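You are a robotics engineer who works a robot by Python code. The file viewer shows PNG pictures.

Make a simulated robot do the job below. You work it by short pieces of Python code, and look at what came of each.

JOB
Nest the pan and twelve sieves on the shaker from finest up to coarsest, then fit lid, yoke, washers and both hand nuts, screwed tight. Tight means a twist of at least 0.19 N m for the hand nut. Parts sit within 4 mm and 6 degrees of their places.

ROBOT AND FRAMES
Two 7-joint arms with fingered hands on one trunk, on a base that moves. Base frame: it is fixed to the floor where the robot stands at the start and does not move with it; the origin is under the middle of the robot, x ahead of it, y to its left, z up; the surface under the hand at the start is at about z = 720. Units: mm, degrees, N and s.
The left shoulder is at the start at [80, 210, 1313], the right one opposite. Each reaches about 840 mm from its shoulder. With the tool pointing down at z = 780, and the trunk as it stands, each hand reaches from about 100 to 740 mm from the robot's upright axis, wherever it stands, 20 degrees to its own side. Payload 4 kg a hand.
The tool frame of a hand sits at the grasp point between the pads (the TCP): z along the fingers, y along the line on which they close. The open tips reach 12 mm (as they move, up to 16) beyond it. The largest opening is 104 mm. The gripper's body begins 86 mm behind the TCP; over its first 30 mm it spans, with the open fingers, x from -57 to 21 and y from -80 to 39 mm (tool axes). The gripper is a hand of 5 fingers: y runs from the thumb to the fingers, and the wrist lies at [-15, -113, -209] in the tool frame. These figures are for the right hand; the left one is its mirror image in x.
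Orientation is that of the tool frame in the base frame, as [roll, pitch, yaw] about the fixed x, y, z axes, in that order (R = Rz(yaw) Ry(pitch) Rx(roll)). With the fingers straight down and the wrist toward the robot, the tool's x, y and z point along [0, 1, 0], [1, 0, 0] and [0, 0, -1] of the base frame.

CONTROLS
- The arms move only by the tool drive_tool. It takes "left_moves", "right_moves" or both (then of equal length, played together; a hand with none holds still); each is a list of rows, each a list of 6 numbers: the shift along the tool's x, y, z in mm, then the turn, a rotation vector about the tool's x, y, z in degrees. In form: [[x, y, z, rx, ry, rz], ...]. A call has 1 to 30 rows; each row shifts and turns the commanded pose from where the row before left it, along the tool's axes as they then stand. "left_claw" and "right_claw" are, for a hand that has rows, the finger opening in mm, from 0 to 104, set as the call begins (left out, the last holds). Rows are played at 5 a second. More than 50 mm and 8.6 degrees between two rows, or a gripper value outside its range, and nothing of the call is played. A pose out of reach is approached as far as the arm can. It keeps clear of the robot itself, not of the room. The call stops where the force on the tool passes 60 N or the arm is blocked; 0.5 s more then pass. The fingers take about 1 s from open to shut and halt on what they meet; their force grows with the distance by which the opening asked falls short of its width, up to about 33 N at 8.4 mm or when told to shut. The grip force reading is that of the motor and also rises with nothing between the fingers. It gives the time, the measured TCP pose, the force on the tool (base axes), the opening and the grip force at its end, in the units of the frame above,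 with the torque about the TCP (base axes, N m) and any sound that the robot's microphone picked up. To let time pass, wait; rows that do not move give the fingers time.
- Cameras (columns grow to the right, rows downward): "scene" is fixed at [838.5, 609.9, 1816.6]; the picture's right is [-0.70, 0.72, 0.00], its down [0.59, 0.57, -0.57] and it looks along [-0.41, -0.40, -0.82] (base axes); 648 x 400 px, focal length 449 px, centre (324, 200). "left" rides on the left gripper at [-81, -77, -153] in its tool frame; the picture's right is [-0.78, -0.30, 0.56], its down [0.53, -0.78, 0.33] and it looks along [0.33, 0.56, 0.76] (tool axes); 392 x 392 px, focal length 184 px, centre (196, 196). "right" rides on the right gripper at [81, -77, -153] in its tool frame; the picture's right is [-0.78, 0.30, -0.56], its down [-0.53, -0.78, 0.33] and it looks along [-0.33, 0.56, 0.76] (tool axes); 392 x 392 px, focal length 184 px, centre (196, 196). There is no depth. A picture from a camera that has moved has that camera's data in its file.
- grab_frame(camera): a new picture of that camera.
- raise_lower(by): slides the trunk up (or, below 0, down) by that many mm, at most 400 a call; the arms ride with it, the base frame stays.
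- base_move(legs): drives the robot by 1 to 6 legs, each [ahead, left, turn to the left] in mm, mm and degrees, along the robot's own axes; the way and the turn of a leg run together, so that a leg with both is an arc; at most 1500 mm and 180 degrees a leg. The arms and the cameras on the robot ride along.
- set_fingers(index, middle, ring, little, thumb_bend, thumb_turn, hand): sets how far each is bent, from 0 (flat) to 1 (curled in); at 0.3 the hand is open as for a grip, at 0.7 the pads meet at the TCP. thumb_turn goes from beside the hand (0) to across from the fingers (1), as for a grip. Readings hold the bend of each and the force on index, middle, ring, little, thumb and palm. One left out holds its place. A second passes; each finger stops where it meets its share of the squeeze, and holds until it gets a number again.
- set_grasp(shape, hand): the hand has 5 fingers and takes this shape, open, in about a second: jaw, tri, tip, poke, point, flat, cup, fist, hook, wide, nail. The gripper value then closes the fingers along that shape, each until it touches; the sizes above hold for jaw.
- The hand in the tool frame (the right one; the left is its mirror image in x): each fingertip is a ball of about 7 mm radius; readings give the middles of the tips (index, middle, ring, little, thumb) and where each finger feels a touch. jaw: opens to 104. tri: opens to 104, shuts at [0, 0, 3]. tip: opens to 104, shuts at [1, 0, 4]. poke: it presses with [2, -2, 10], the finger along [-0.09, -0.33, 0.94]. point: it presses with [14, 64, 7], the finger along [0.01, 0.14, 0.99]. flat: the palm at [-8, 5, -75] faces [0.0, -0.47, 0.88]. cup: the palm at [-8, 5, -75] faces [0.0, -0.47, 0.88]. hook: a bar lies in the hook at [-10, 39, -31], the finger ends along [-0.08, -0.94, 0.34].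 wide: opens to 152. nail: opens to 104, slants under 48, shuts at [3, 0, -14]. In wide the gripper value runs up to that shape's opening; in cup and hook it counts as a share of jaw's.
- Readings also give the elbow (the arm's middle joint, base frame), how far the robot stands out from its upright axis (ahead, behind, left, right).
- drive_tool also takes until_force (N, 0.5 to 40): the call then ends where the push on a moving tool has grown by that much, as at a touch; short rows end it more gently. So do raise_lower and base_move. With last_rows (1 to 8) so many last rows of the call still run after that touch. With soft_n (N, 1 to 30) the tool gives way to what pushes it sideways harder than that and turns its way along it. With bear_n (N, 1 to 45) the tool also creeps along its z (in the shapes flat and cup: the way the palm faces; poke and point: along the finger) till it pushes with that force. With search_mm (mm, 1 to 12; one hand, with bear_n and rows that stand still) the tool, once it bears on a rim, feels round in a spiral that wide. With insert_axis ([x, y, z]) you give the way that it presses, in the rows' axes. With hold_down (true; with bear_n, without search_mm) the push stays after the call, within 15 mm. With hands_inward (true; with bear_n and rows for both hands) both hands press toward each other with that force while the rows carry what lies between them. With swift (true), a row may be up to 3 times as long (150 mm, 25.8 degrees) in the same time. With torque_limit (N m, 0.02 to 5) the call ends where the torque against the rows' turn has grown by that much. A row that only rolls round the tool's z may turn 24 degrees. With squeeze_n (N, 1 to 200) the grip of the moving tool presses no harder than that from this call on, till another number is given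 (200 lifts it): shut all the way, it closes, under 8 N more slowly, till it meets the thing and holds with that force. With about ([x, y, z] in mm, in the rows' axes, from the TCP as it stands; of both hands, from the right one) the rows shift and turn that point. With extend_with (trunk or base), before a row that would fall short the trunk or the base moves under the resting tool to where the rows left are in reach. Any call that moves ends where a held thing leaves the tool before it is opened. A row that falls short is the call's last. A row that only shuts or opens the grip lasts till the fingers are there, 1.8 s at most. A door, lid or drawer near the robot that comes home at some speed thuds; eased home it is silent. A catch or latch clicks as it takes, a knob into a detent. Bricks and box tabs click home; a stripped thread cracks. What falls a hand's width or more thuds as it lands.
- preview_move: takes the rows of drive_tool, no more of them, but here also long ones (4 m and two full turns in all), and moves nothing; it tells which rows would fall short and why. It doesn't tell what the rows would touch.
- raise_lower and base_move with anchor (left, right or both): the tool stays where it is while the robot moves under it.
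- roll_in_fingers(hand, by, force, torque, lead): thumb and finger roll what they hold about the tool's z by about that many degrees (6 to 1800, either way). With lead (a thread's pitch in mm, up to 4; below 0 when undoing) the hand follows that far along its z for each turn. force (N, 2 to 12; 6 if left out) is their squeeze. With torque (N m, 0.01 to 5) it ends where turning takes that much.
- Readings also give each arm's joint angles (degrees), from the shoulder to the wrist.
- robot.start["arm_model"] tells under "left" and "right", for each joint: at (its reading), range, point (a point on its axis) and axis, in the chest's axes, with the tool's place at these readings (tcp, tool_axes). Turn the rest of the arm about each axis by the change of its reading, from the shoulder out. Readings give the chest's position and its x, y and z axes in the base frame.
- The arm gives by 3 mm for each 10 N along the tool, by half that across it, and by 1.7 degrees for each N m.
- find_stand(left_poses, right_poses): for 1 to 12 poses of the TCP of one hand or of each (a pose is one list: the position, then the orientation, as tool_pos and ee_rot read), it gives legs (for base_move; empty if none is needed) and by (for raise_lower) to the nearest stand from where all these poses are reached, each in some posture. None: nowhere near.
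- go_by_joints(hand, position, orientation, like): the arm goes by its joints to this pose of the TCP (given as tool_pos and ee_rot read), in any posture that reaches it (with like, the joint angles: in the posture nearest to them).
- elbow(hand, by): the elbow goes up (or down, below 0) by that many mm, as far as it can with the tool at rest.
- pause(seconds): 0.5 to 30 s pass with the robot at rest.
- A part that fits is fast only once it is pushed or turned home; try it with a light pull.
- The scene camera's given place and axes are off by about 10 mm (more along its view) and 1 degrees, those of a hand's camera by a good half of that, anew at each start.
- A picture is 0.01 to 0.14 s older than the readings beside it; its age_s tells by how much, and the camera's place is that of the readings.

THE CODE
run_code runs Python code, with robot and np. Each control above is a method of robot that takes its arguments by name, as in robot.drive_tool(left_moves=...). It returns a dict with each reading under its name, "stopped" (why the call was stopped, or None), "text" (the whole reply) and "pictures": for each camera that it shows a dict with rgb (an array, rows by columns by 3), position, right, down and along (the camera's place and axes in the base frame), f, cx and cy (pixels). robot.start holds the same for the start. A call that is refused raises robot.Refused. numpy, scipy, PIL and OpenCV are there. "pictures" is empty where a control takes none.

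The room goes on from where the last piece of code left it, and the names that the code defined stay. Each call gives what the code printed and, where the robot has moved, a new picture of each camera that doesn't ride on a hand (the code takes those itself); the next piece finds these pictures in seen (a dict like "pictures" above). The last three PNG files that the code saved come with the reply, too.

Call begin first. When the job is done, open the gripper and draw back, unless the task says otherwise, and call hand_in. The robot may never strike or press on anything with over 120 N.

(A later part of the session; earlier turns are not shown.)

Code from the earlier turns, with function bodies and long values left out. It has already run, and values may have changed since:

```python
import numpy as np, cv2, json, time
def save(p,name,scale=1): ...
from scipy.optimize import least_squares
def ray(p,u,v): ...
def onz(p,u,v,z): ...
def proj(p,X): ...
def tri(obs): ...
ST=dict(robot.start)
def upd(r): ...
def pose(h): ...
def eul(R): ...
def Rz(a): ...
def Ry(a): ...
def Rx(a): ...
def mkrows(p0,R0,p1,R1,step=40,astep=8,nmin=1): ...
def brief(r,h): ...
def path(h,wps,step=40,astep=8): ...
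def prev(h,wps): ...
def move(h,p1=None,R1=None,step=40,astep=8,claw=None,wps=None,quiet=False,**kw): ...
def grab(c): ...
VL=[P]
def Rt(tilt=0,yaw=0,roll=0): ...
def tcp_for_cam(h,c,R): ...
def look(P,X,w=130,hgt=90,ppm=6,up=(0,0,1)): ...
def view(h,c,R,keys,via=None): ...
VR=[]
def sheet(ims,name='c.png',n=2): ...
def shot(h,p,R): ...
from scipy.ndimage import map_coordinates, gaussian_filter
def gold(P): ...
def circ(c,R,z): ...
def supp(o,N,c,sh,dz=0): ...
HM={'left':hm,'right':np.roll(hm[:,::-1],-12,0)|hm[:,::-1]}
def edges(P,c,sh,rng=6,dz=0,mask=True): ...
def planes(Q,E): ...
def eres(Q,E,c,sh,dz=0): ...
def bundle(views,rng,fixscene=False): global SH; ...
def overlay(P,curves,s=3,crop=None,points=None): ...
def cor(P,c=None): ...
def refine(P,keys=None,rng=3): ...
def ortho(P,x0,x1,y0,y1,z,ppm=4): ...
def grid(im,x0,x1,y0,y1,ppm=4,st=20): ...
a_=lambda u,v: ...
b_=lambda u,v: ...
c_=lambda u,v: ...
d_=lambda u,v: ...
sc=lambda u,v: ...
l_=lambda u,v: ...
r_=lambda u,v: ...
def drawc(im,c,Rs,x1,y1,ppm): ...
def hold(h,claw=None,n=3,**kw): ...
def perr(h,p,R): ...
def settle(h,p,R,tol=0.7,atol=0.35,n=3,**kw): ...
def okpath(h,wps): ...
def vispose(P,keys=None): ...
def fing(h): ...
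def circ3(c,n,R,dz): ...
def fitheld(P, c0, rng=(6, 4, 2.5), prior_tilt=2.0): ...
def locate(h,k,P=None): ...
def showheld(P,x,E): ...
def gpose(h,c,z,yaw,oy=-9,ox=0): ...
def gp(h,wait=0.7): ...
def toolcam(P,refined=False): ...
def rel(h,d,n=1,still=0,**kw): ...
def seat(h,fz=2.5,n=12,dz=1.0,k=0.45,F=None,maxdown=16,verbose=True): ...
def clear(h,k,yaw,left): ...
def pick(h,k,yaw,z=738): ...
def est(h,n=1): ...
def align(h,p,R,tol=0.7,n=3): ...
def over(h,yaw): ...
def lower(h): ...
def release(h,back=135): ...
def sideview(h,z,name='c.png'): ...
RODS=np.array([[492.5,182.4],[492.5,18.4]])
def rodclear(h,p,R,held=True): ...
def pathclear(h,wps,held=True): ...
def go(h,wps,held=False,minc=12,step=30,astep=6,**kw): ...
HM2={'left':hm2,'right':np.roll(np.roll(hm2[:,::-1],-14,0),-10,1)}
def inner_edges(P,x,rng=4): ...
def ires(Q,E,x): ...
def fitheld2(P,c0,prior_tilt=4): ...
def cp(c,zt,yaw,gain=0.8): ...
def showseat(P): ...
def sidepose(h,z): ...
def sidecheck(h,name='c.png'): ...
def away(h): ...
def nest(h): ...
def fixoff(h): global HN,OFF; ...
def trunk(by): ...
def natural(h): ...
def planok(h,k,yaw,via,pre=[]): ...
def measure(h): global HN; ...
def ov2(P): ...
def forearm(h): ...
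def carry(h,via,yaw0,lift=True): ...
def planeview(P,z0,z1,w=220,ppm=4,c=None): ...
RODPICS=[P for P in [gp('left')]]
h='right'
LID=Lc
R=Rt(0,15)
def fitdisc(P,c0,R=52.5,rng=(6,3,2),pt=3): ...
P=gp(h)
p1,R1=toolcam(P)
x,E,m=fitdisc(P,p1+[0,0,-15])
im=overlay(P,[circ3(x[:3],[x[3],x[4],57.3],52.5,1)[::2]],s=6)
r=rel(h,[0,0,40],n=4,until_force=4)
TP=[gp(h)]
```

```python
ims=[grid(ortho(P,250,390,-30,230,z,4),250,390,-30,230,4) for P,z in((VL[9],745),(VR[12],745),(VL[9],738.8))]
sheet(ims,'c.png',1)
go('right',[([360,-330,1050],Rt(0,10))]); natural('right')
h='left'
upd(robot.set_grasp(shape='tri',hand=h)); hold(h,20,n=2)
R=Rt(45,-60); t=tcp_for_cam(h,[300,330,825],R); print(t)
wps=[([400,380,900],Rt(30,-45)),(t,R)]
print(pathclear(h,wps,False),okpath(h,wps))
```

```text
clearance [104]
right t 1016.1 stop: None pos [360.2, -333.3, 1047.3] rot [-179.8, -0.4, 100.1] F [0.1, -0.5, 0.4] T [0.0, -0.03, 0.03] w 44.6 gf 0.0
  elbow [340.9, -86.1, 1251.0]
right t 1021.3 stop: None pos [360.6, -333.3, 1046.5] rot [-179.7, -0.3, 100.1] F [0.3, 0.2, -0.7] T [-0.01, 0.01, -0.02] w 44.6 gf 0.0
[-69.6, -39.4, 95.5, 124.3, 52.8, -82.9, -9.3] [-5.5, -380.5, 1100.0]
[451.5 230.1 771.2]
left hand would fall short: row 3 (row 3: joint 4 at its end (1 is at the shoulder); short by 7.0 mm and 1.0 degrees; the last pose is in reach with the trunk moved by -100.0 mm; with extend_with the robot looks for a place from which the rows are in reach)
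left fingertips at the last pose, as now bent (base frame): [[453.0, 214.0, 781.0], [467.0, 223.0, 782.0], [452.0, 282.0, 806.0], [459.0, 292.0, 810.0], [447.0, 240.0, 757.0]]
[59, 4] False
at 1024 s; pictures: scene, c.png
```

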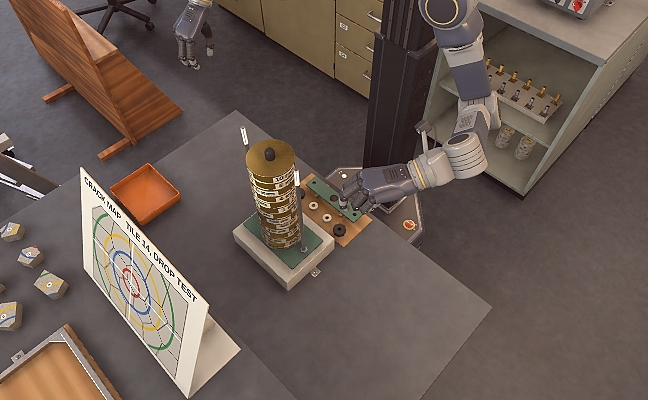

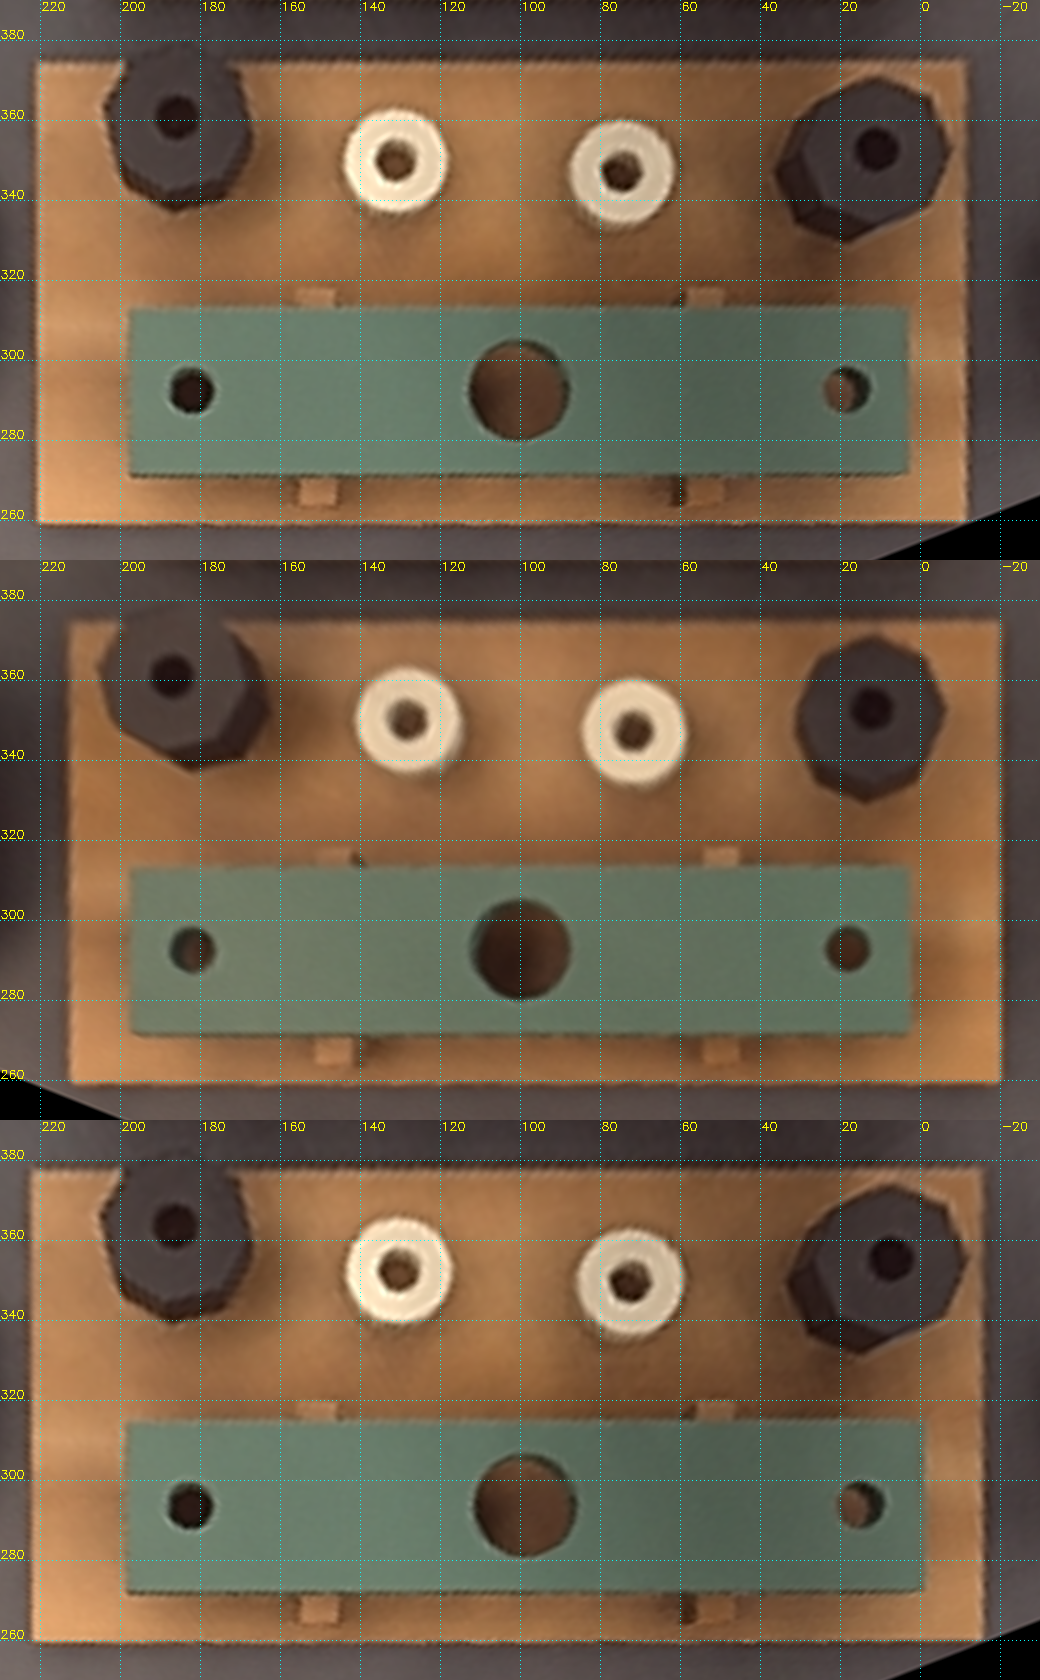

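```python
def patch(P,X,half=12,ppm=12):
    return ortho(P,X[0]-half,X[0]+half,X[1]-half,X[1]+half,X[2],ppm)
def cross(im,R=None,ppm=12):
    im=im.copy(); n=im.shape[0]; c=n//2
    im[c,::4]=(0,255,255); im[::4,c]=(0,255,255)
    for r in (R or []):
        for a in np.linspace(0,6.283,36): cv2.circle(im,(int(c+r*ppm*np.cos(a)),int(c+r*ppm*np.sin(a))),1,(255,0,0),-1)
    return im
RZ=1135.
pics=[RODPICS[0],RODPICS[2],RODPICS[3],RODPICS[5]]+TP[:3]
ims=[cross(patch(P,[*r,RZ],9,12),[4]) for r in RODS for P in pics]
sheet(ims,'c.png',7)
print([(P['cam'],np.round(P['position']).tolist()) for P in pics])
```

```text
[('left', [415.0, 30.0, 1222.0]), ('left', [416.0, 30.0, 1244.0]), ('left', [280.0, 32.0, 1285.0]), ('right', [405.0, 169.0, 1270.0]), ('right', [407.0, 167.0, 1310.0]), ('right', [348.0, 102.0, 1344.0]), ('right', [306.0, -45.0, 1325.0])]
at 1024 s; pictures: c.png
```

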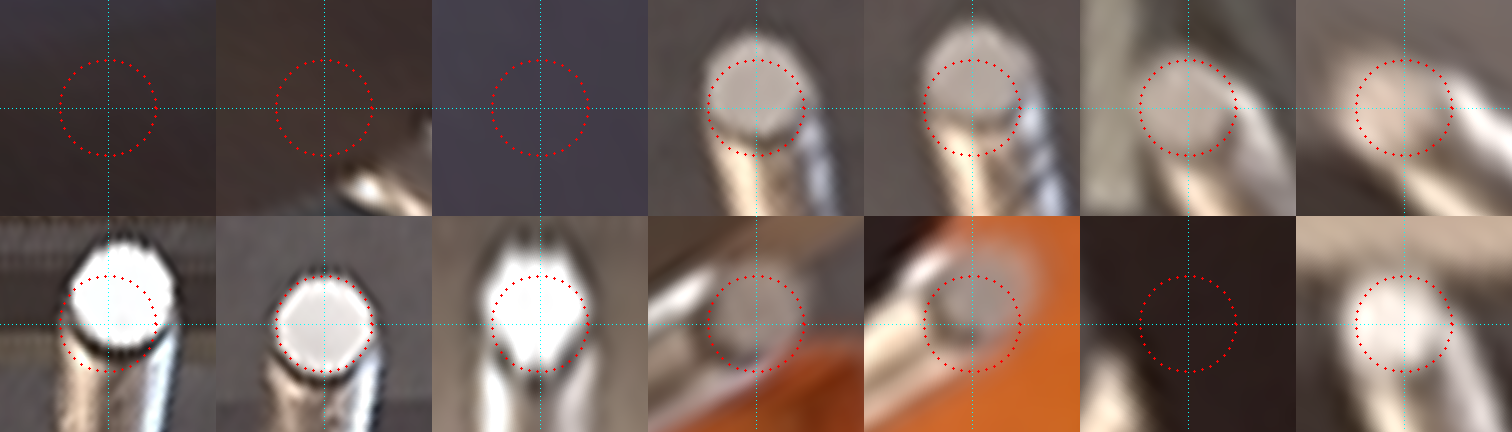

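```python
RODS=np.array([[493.4,182.4],[493.4,18.2]]); CEN=RODS.mean(0)
YK=np.array([292.4,100.2])
h='left'; R=Rt(0,0)
hold(h,62,n=2)
wps=[([350,300,950],Rt(0,-10)),([295,150,850],R),([*YK,790],R)]
rest=[([*YK,744],R),([*YK,800],R),([350,100,1000],R),([380,100,1165],R),([*CEN,1165],R),([*CEN,1108],R)]
print(okpath(h,wps+rest))
go(h,wps)
P=gp(h); save(P,'l.png',3)
```

```text
True
  clearance [59, 90, 113]
left t 1029.8 stop: None pos [292.4, 100.7, 791.2] rot [-179.8, 0.0, 89.8] F [-0.2, 0.7, 0.4] T [0.01, -0.03, 0.0] w 60.4 gf 0.1
  elbow [-4.0, -40.4, 1183.2]
at 1031 s; pictures: scene, l.png
```

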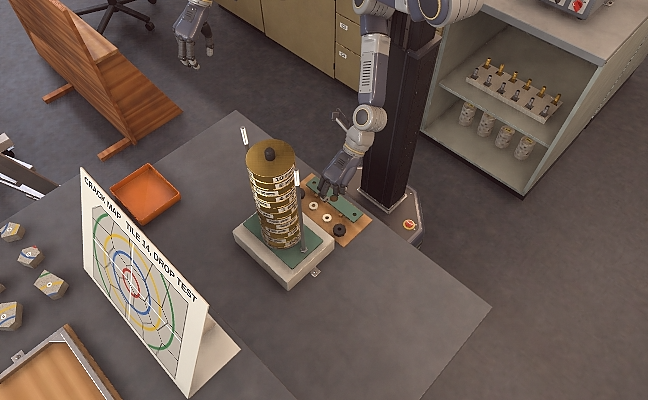

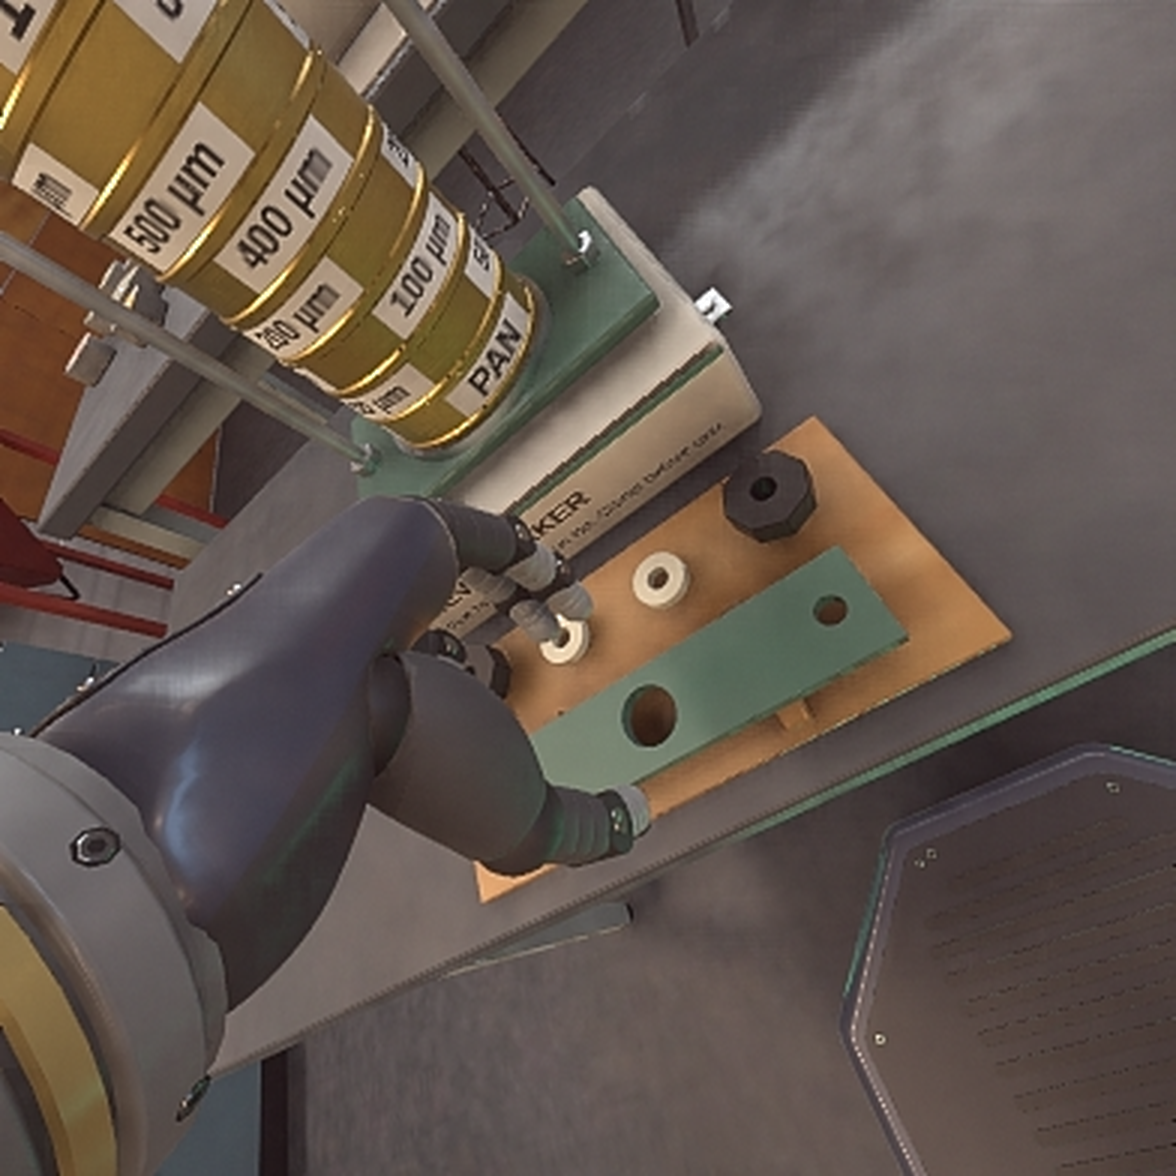

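```python
print(ST['left_joint angles'],okpath(h,rest))
BP={'yC':(292.3,100.2,745,12.75),'yL':(292.4,182.1,745,5.8),'yR':(292.5,18.2,745,5.8),'wL':(352.4,130.4,738.8,5.2),'wR':(349.4,72.7,738.8,5.2),'nL':(359.1,185.8,748.2,5.2),'nR':(351.5,12.4,748.2,5.2)}
sheet([cross(patch(P,BP[k][:3],20,8),[BP[k][3]],8) for k in('yC','yR','wR','nR')],'c.png',4)
```

```text
left hand would fall short: row 3, 4, 5, 6, 7 (row 3: the arm would meet the robot's body; short by 7.0 mm and 0.0 degrees; another posture of the arm reaches the last pose; with extend_with the robot looks for a place from which the rows are in reach)
left fingertips at the last pose, as now bent (base frame): [[529.0, 93.0, 1104.0], [530.0, 110.0, 1104.0], [484.0, 126.0, 1163.0], [483.0, 137.0, 1169.0], [453.0, 101.0, 1105.0]]
[73.6, -57.1, -26.1, 99.5, 22.4, -28.7, -80.7] False
at 1031 s; pictures: scene, c.png
```

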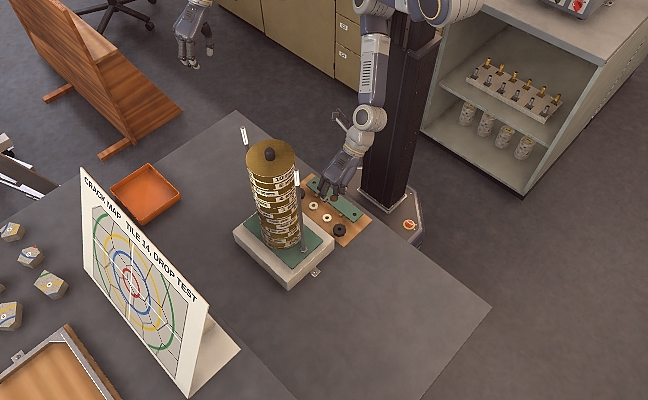

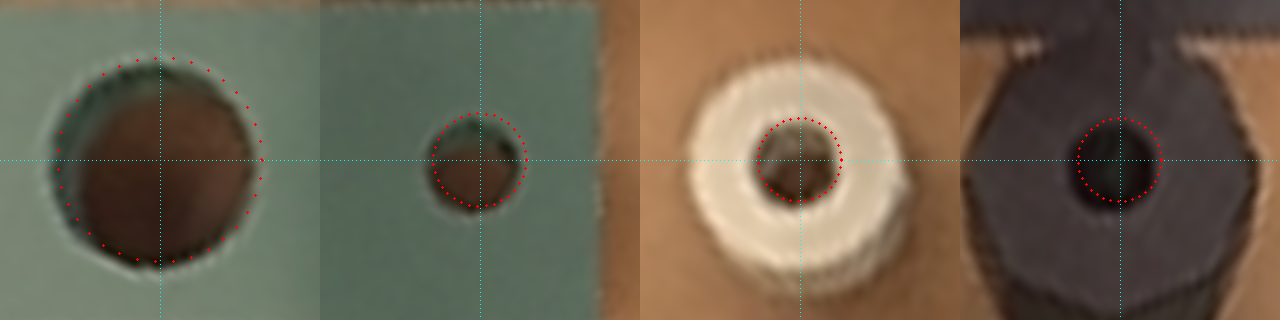

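```python
go(h,[([295,150,850],R),([320,380,900],Rt(0,-10))]); print(ST['left_joint angles'])
def natural(h,like=[-40,-35,70,110,45,-70,-20]):
    p,R=pose(h)
    r=upd(robot.go_by_joints(hand=h,position=[float(a) for a in p],orientation=[float(a) for a in eul(R)],like=like))
    brief(r,h); print(ST[h+'_joint angles'],ST[h+'_elbow'])
natural(h,[-70,-45,90,115,60,-70,0])
for p in([310,300,880],[300,220,860],[295,150,840],[*YK,800]):
    go(h,[(p,R)],step=20); print(ST['left_joint angles'])
print(okpath(h,rest))
```

```text
clearance [113, 108]
left t 1033.3 stop: None pos [322.6, 382.0, 898.4] rot [179.7, 0.3, 80.3] F [0.4, 0.8, -0.2] T [-0.03, 0.05, -0.01] w 60.4 gf 0.0
  elbow [63.4, 165.2, 1040.1]
[85.1, -5.8, -25.1, 104.9, 32.6, -86.3, -68.3]
left t 1038.9 stop: None pos [323.1, 381.8, 898.9] rot [180.0, 0.3, 80.6] F [0.1, -0.6, 0.5] T [0.04, 0.03, 0.01] w 60.4 gf 0.1
[-51.2, -51.1, 61.3, 105.1, 60.0, -44.0, -25.9] [-83.8, 384.9, 1154.8]
  clearance [144]
left t 1041.0 stop: None pos [308.8, 301.1, 879.9] rot [179.9, 0.3, 89.8] F [0.0, -0.1, 1.0] T [0.02, -0.04, 0.01] w 60.4 gf 0.1
  elbow [-105.0, 308.5, 1120.6]
[-32.0, -41.3, 38.6, 114.5, 27.9, -43.7, -4.9]
  clearance [112]
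left t 1042.6 stop: None pos [301.8, 218.9, 858.0] rot [179.9, 0.0, 89.6] F [-0.1, 0.3, 0.4] T [0.03, -0.02, 0.0] w 60.4 gf 0.2
  elbow [-108.4, 271.2, 1108.2]
[-19.6, -37.8, 14.3, 115.6, 3.3, -41.9, 9.1]
  clearance [109]
left t 1043.8 stop: None pos [294.4, 150.3, 842.1] rot [180.0, -0.4, 90.3] F [0.3, 0.7, 0.2] T [-0.01, 0.0, 0.04] w 60.4 gf 0.1
  elbow [-105.4, 244.3, 1097.8]
[-9.0, -35.1, -6.6, 112.0, -18.1, -41.9, 23.1]
  clearance [114]
left t 1045.0 stop: None pos [292.9, 101.4, 799.6] rot [180.0, -0.3, 90.3] F [-0.4, 0.4, -0.8] T [-0.02, -0.04, -0.02] w 60.4 gf 0.1
  elbow [-90.6, 225.0, 1085.1]
[-3.1, -31.2, -19.3, 100.7, -33.0, -38.7, 36.9]
True
at 1045 s; pictures: scene
```

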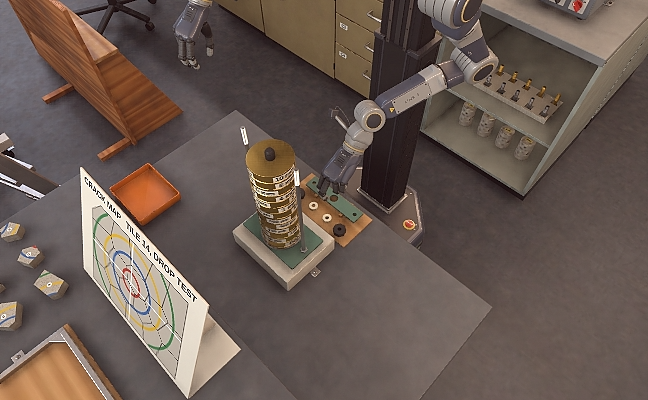

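```python
def findcirc(P,X,R,span=2.5,n=None,outside=True,it=3):
    # circle of radius R about X in the plane through X (normal n); reference colour taken outside (or inside)
    Q=cor(P); X=np.array(X,float); n=np.array([0,0,1.]) if n is None else np.array(n)
    a=np.cross([0,1,0],n);a/=np.linalg.norm(a);b=np.cross(n,a); img=P['rgb'].astype(float)
    for k in range(it):
        rs=np.arange(R+span,R-span-.01,-.1) if outside else np.arange(R-span,R+span+.01,.1); pts=[]
        for t in np.linspace(0,2*np.pi,48,endpoint=False):
            d=np.cos(t)*a+np.sin(t)*b; uv=proj(Q,X+rs[:,None]*d)
            if uv.min()<1 or uv.max()>390: continue
            c=np.stack([map_coordinates(img[...,j],[uv[:,1]-.5,uv[:,0]-.5],order=1) for j in range(3)],1)
            dd=np.linalg.norm(c-c[:4].mean(0),axis=1); m=dd.max()
            if m<14: continue
            j=np.argmax(dd>0.5*m); pts.append([rs[j]*np.cos(t),rs[j]*np.sin(t)])
        pts=np.array(pts)
        s=least_squares(lambda x:np.r_[np.linalg.norm(pts-x[:2],axis=1)-x[2],(x[2]-R)*2],[0,0,R],loss='cauchy',f_scale=.3)
        X=X+s.x[0]*a+s.x[1]*b
    return X,round(s.x[2],2),len(pts),round(float(np.median(abs(s.fun))),2)
def boardfix(P,keys):
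    ds=[]
    for k in keys:
        X,R_,n,m=findcirc(P,BP[k][:3],BP[k][3]); print('   ',k,X,R_,n,m); ds.append(X[:2]-BP[k][:2])
    return np.median(ds,0)
hold(h,56,n=2)
move(h,[*YK,770],R,step=10,quiet=True)
for i in range(3):
    P=gp(h); d=boardfix(P,['yC','yR']); p1,R1=toolcam(P); e=YK+d-p1[:2]; print('err',e,p1,pose(h)[0],ST[h+'_ee_rot'])
    if np.abs(e).max()<0.6: break
    rel(h,[e[0]*.9,e[1]*.9,0],still=1)
z0=(p1[2]+pose(h)[0][2])/2
r=rel(h,[0,0,745.3-z0],n=5,until_force=3); brief(r,h); assert not r['stopped']
P=gp(h); print(toolcam(P)[0],pose(h)[0])
save(P,'l.png',3)
```

```text
yC [291.8 100.4 745. ] 12.61 48 0.08
    yR [292.   18.6 745. ] 5.72 48 0.09
err [0.8 0.2] [291.1 100.4 768.8] [292.7 101.  768.3] [-179.9, 0.5, 89.7]
    yC [292.9 100.1 745. ] 12.51 48 0.07
    yR [293.   18.9 745. ] 5.64 48 0.06
err [-0.4  0.4] [293.4 100.1 768.1] [290.9 100.2 769.6] [-179.9, 0.5, 89.7]
left t 1050.4 stop: None pos [292.7, 100.0, 745.1] rot [180.0, 0.6, 89.6] F [0.1, 0.3, -0.5] T [-0.03, -0.02, -0.01] w 55.4 gf 0.0
[292.7  99.7 746.5] [292.5 100.2 745.3]
at 1051 s; pictures: scene, l.png
```

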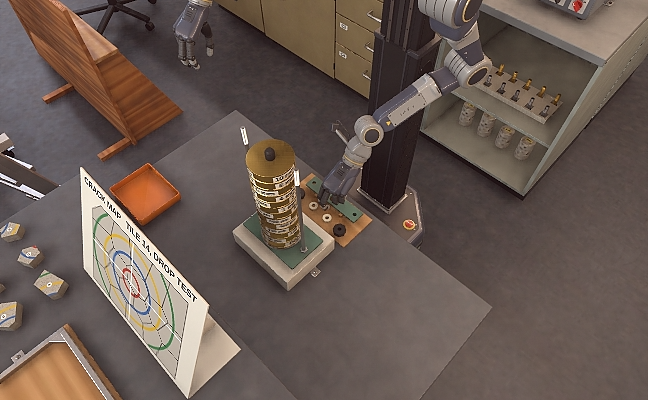

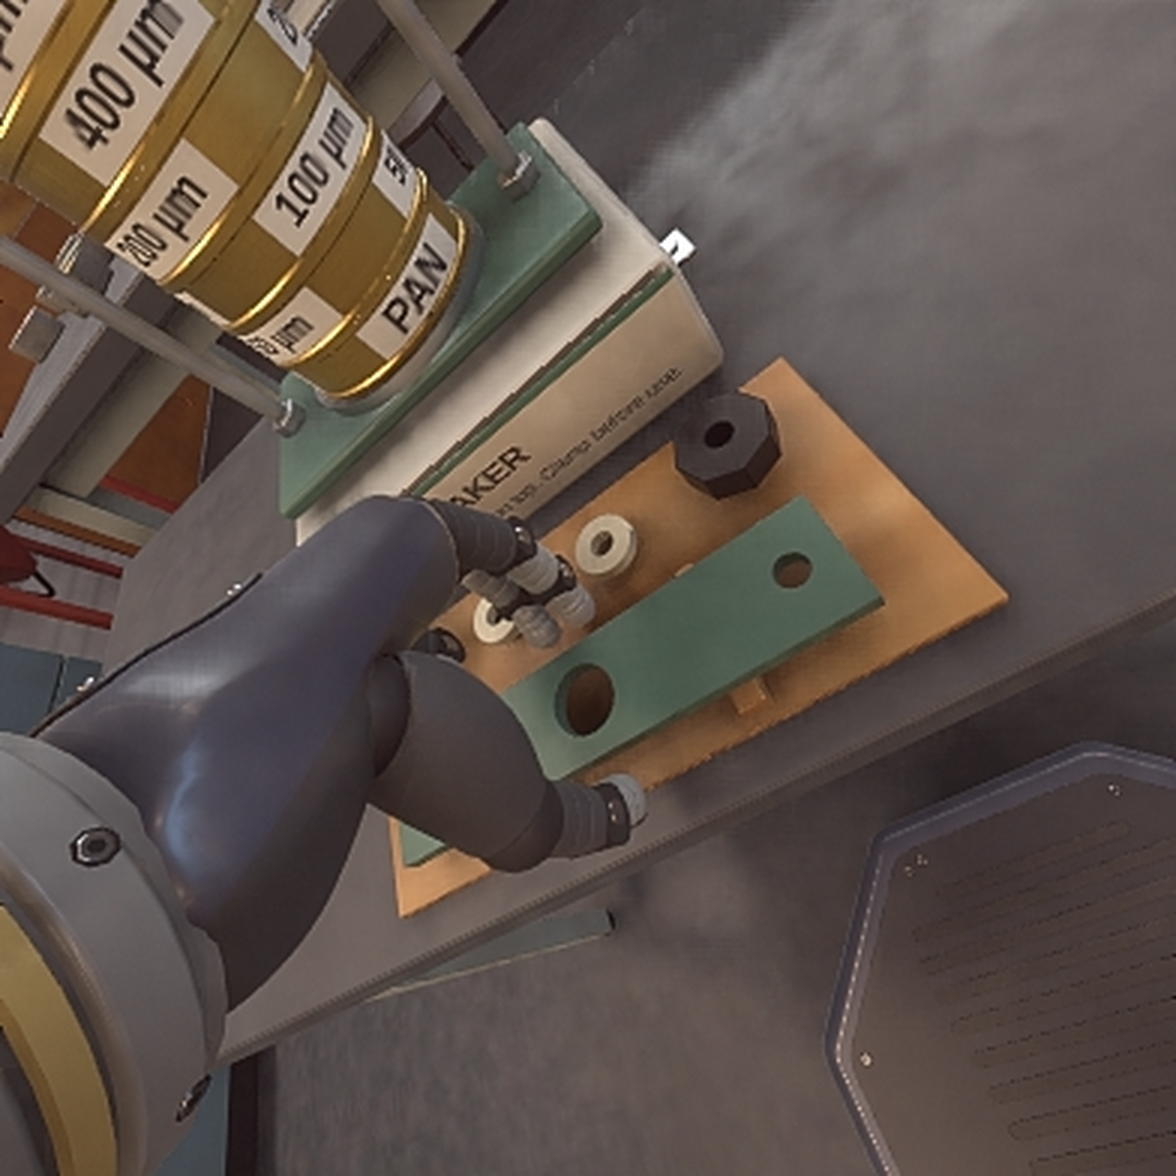

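```python
rel(h,[0,0,-1.2],still=1)
r=hold(h,20,n=7,squeeze_n=16); brief(r,h); fing(h); print(r[h+'_mean force'])
def yokepose(P,guess):
    p1,R1=toolcam(P); out=[]
    for g,Rr in zip(guess,(12.6,5.72)):
        X,R_,n,m=findcirc(P,p1+R1@g,Rr,n=R1@[0,0,-1.]); out.append(R1.T@(X-p1)); print('   ',out[-1],R_,n,m)
    return out
P=gp(h); p1,R1=toolcam(P); G=[R1.T@(np.array(BP[k][:3])-p1) for k in('yC','yR')]
for g in G: g[2]=-0.5
G0=yokepose(P,G)
r=rel(h,[0,0,5],n=3,still=4); print(r['stopped'],r[h+'_mean force'],r[h+'_torque']); r=rel(h,[0,0,8],n=2,still=4); print(r['stopped'],r[h+'_mean force'],r[h+'_torque']); fing(h)
P=gp(h); G1=yokepose(P,G0)
save(P,'l.png',3)
```

```text
left t 1053.8 stop: None pos [292.7, 99.6, 744.1] rot [180.0, 0.6, 89.7] F [-0.3, 0.5, 0.0] T [0.04, 0.0, 0.02] w 36.5 gf 16.3
  ff [7.8, 7.2, 0.0, 0.0, 15.0, 0.0] tips [[-9.5, 25.1, 3.7], [8.5, 24.8, 4.3], [25.1, -6.3, -65.0], [37.3, -5.8, -70.8], [-0.2, -26.2, 3.6]] w 36.5
   left_touch [[-8.7, 21.3, 3.9], [8.4, 21.3, 3.8], None, None, [-0.8, -21.3, 3.4]]
[0.17, -0.15, 0.21]
    [ 0.8 -1.2 -0.5] 12.6 48 0.09
    [-80.9  -0.8  -0.5] 5.7 48 0.08
None [0.0, -0.06, -1.59] [0.02, -0.02, 0.03]
None [-0.21, 0.18, -1.25] [0.02, 0.0, 0.04]
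  ff [7.8, 7.1, 0.1, 0.0, 15.0, 0.0] tips [[-9.5, 25.1, 3.7], [8.5, 24.8, 4.3], [24.8, -4.4, -64.5], [37.6, -4.9, -70.7], [-0.2, -26.2, 3.6]] w 36.3
   left_touch [[-9.6, 20.8, 4.3], [8.6, 20.5, 4.6], None, None, [0.3, -21.3, 3.6]]
    [ 0.7 -1.3 -0.5] 12.55 48 0.05
    [-80.9  -0.8  -0.5] 5.71 48 0.09
at 1058 s; pictures: scene, l.png
```

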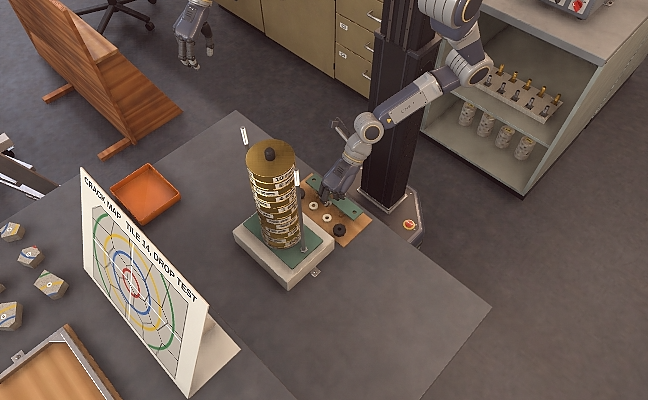

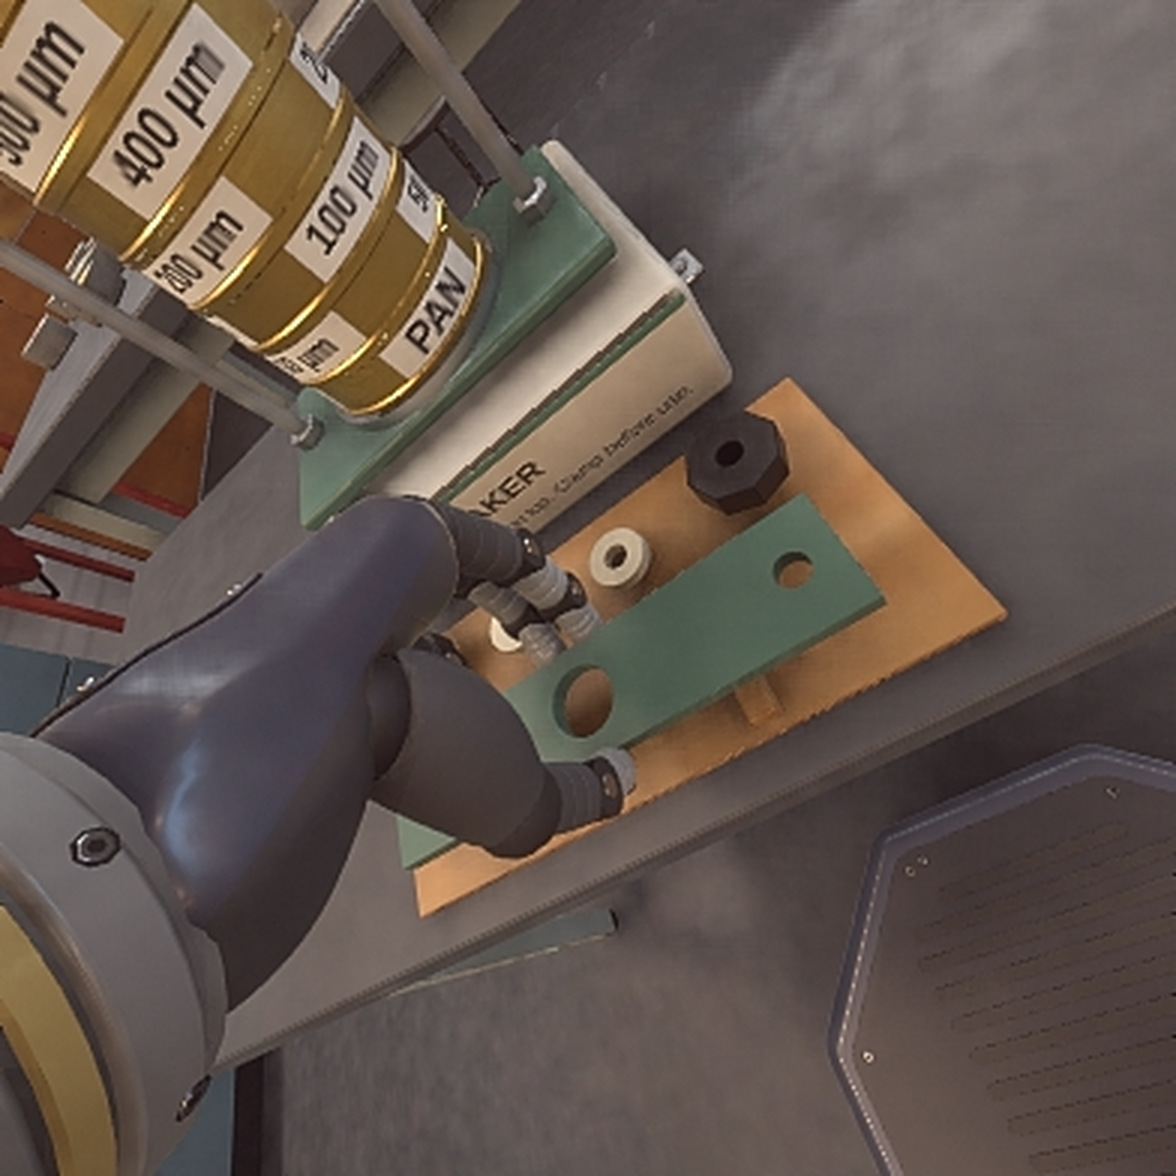

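```python
Rp=pose(h)[1]; YO=(G1[0]+G0[0])/2
ax=Rp@(G1[0]-G1[1]); yawerr=np.degrees(np.arctan2(-ax[0],ax[1])); print('yaw err',yawerr,ax)
RY=Rz(-yawerr*0.5)@Rp
def yp(c,z): return np.array([c[0],c[1],z])-RY@YO,RY
wps=[yp(YK,830),yp([340,100],1000),yp([380,100],1155),yp([CEN[0]-42,CEN[1]],1155)]
assert okpath(h,wps+[yp(CEN,1155),yp(CEN,1110)])
r=move(h,wps=wps,step=22); fing(h); print(ST['left_elbow'])
R2=Rt(40,75); t=tcp_for_cam('right',[490,-140,1165],R2); print(t)
hold('right',10,n=2)
w2=[([520,-250,1100],Rt(20,45)),(t,R2)]
print(pathclear('right',w2,False),okpath('right',w2))
P=gp(h); G2=yokepose(P,G1); save(P,'l.png',3)
```

```text
yaw err 0.051935250558760776 [-0.1 81.6 -0.9]
left t 1064.1 stop: None pos [454.0, 98.3, 1152.3] rot [-179.9, 0.5, 89.7] F [0.5, 0.1, -1.1] T [-0.01, -0.01, 0.0] w 36.5 gf 15.2
  ff [7.7, 7.1, 0.1, 0.0, 14.6, 0.1] tips [[-9.5, 25.1, 3.7], [8.5, 24.8, 4.3], [24.8, -4.4, -64.5], [37.6, -4.9, -70.7], [-0.2, -26.2, 3.6]] w 36.5
   left_touch [[-9.1, 20.7, 3.8], [9.1, 21.0, 4.1], None, None, [0.1, -21.3, 3.4]]
[172.0, -4.1, 1141.1]
[ 608.9   -9.2 1097.1]
right hand would fall short: row 3, 4 (row 3: joint 1, 2 at its end (1 is at the shoulder); short by 101.0 mm and 14.0 degrees; another posture of the arm reaches the last pose; with extend_with the robot looks for a place from which the rows are in reach)
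right fingertips at the last pose, as now bent (base frame): [[603.0, 5.0, 1103.0], [620.0, 0.0, 1102.0], [622.0, -54.0, 1136.0], [632.0, -62.0, 1140.0], [607.0, -16.0, 1087.0]]
[215, 99] False
    [ 0.8 -1.2 -0.5] 12.56 48 0.15
    [-80.7  -0.4  -0.5] 5.7 48 0.1
at 1067 s; pictures: scene, l.png
```

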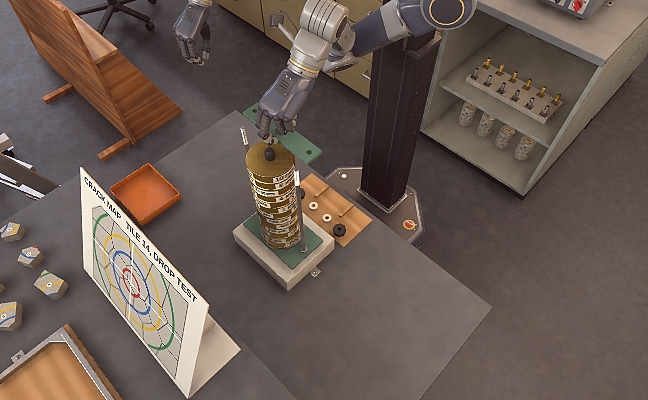

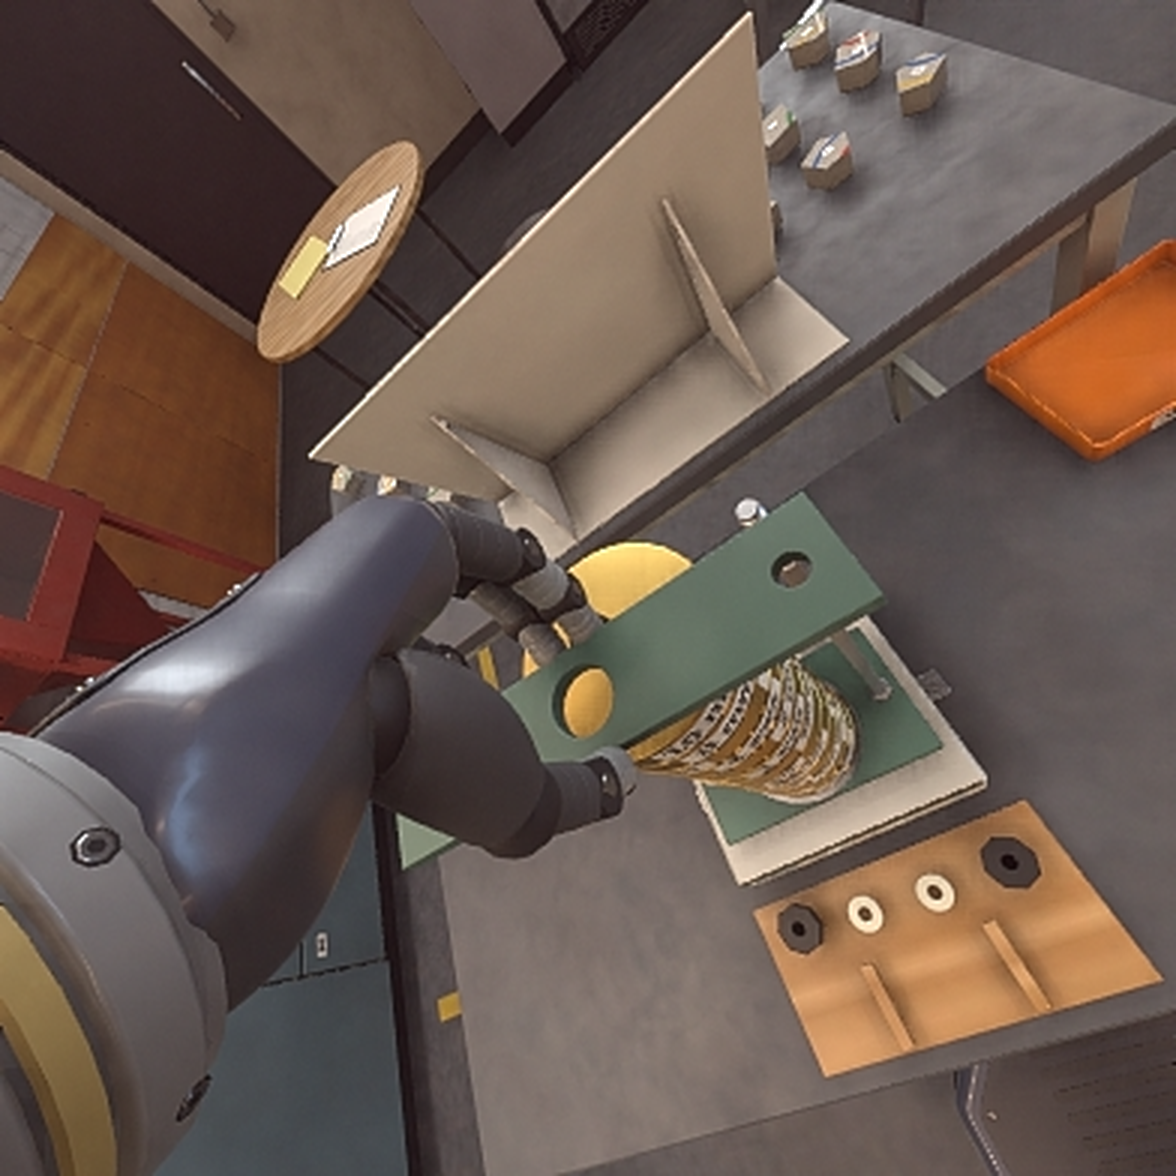

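```python
print(okpath(h,[yp(CEN,1155),yp(CEN,1110),yp(CEN,1160),yp([380,150],1160)]))
go('right',[([500,-300,1080],Rt(20,40))])
natural('right',[-10,20,20,80,30,-60,-20])
for yaw in(75,65,55):
    R2=Rt(35,yaw); t=tcp_for_cam('right',[490,-140,1165],R2); w2=[(t,R2)]
    print(yaw,t,pathclear('right',w2,False),okpath('right',w2))
```

```text
True
  clearance [264]
right t 1068.4 stop: None pos [500.7, -300.5, 1081.8] rot [159.9, -0.2, 130.2] F [-0.4, -0.2, 0.3] T [0.02, -0.02, -0.03] w 10.1 gf 0.1
  elbow [92.2, -428.4, 1123.0]
right t 1073.0 stop: None pos [500.9, -300.7, 1081.6] rot [159.9, -0.3, 130.1] F [-0.1, 0.6, 0.4] T [-0.01, 0.01, 0.02] w 10.1 gf 0.1
[29.2, 28.4, 9.7, 95.4, 52.1, -100.8, -56.9] [193.0, -267.6, 1060.5]
75 [ 607.2  -15.5 1083.7] [99] True
65 [ 627.1  -37.8 1083.7] [128] True
55 [ 642.7  -63.1 1083.7] [147] True
at 1073 s; pictures: scene
```

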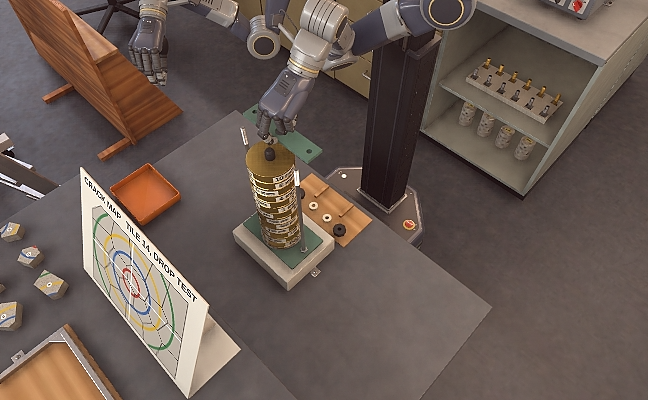

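```python
R2=Rt(35,72); t=tcp_for_cam('right',[493,-125,1160],R2)
go('right',[(t,R2)])
P=gp(h); p1,R1=toolcam(P)
X,R_,n,m=findcirc(P,[*RODS[1],RZ],4.0,span=2,outside=False); print('rod R seen',X,R_,n,m,'tool',p1,pose(h)[0])
hole=p1+R1@G2[1]; print('hole',hole); d=X[:2]-hole[:2]; print('move',d)
im1=cross(patch(P,X,10,16),[4],16)
r=rel(h,[d[0],d[1],-2],n=4,still=2); brief(r,h)
def vplane(P,c,axis,half,z0,z1,ppm=8):
    Q=cor(P); u,z=np.meshgrid((np.arange(int(2*half*ppm))+.5)/ppm-half,z1-(np.arange(int((z1-z0)*ppm))+.5)/ppm)
    X=np.stack([c[0]+u*axis[0],c[1]+u*axis[1],z],-1); uv=proj(Q,X.reshape(-1,3)).reshape(u.shape+(2,)).astype(np.float32)-.5
    im=cv2.remap(P['rgb'],uv[...,0],uv[...,1],cv2.INTER_CUBIC); im[::4,im.shape[1]//2]=(0,255,255)
    for zz in range(int(np.ceil(z0/10))*10,int(z1),10):
        v=int((z1-zz)*ppm); im[min(v,im.shape[0]-1),:25]=(0,255,255); cv2.putText(im,str(zz),(27,v+4),0,.4,(255,255,0))
    return im
PR=gp('right'); P=gp(h)
p1,R1=toolcam(P); hole=p1+R1@G2[1]; print('hole now',hole)
a=vplane(PR,RODS[1],(1,0),40,1090,1175); b=ortho(P,450,535,-22,58,1150,8); b[:,int((58-hole[1])*8)][::4]=(0,255,255)
save(np.hstack([a,b]),'c.png'); save(im1,'d.png')
```

```text
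clearance [106]
right t 1076.1 stop: None pos [614.7, -6.3, 1078.5] rot [145.1, 0.0, 162.2] F [0.2, -0.4, -0.2] T [0.01, -0.02, -0.04] w 10.1 gf 0.1
  elbow [274.8, -209.1, 1102.9]
rod R seen [ 493.1   18.5 1135. ] 4.18 48 0.09 tool [ 454.2   98.7 1153.3] [ 453.    98.5 1152.8]
hole [ 453.3   18.  1154.5]
move [39.8  0.5]
left t 1078.3 stop: None pos [492.1, 99.5, 1152.2] rot [179.9, 0.4, 89.7] F [0.1, 0.0, -1.0] T [-0.01, 0.01, 0.03] w 35.5 gf 16.2
hole now [ 491.4   18.  1154.1]
at 1080 s; pictures: scene, c.png, d.png
```

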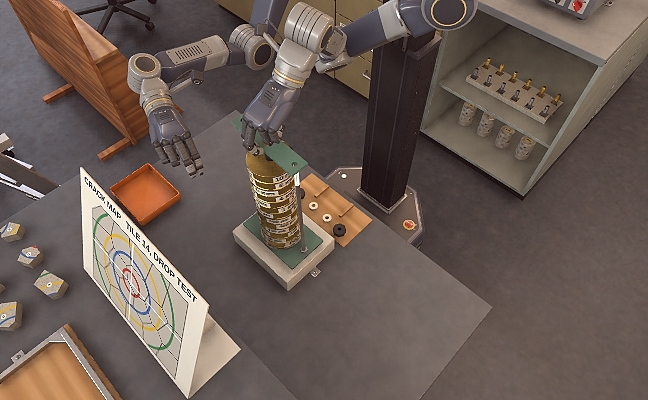

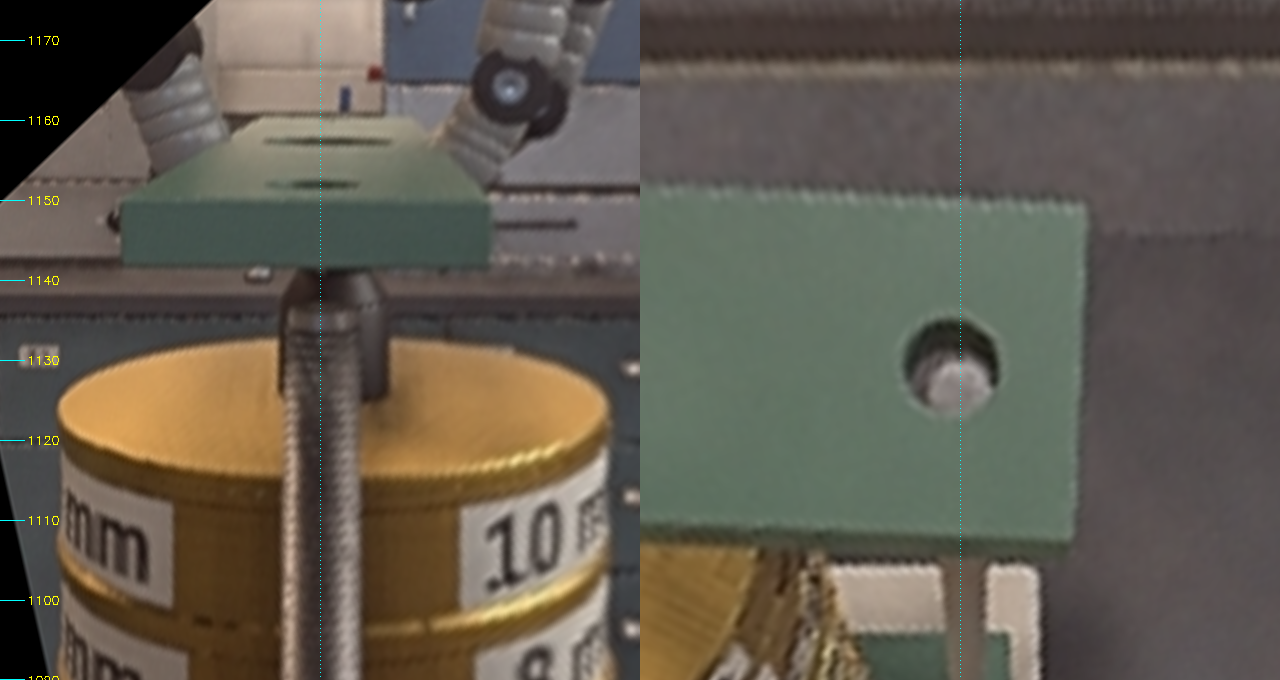

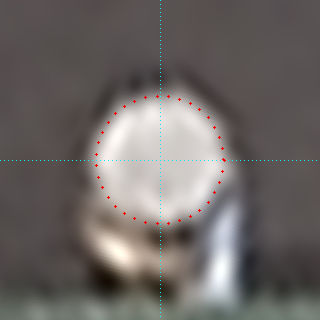

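```python
def yokeview():
    global G2,PR,P
    PR=gp('right'); P=gp('left'); G2=yokepose(P,G2); fing('left')
    p1,R1=toolcam(P); hole=p1+R1@G2[1]; cen=p1+R1@G2[0]; print('hole',hole,'cen',cen,'camR',cor(PR)['position'],'camL',cor(P)['position'],ST['left_ee_rot'])
    a=vplane(PR,RODS[1],(1,0),40,1090,1175); b=ortho(P,450,535,-10,120,hole[2],8); b[:,int((120-hole[1])*8)][::4]=(0,255,255)
    save(np.hstack([a,b]),'c.png')
yokeview(); save(P,'l.png',3)
```

```text
[ 0.7 -1.6 -0.5] 12.58 48 0.18
    [-80.8  -1.3  -0.5] 5.71 48 0.1
  ff [8.2, 6.9, 0.0, 0.0, 15.1, 0.0] tips [[-9.2, 23.2, 3.7], [7.4, 24.7, 4.2], [25.1, -3.8, -65.4], [37.6, -4.9, -70.7], [0.9, -27.2, 2.7]] w 35.5
   left_touch [[-8.7, 19.6, 3.5], [7.1, 20.9, 3.7], None, None, [0.5, -22.4, 4.2]]
hole [ 490.5   17.9 1154.2] cen [ 490.7   99.4 1153.6] camR [ 498.8 -134.6 1163.6] camL [ 413.3   15.9 1312. ] [179.9, 0.4, 89.7]
at 1081 s; pictures: scene, c.png, l.png
```

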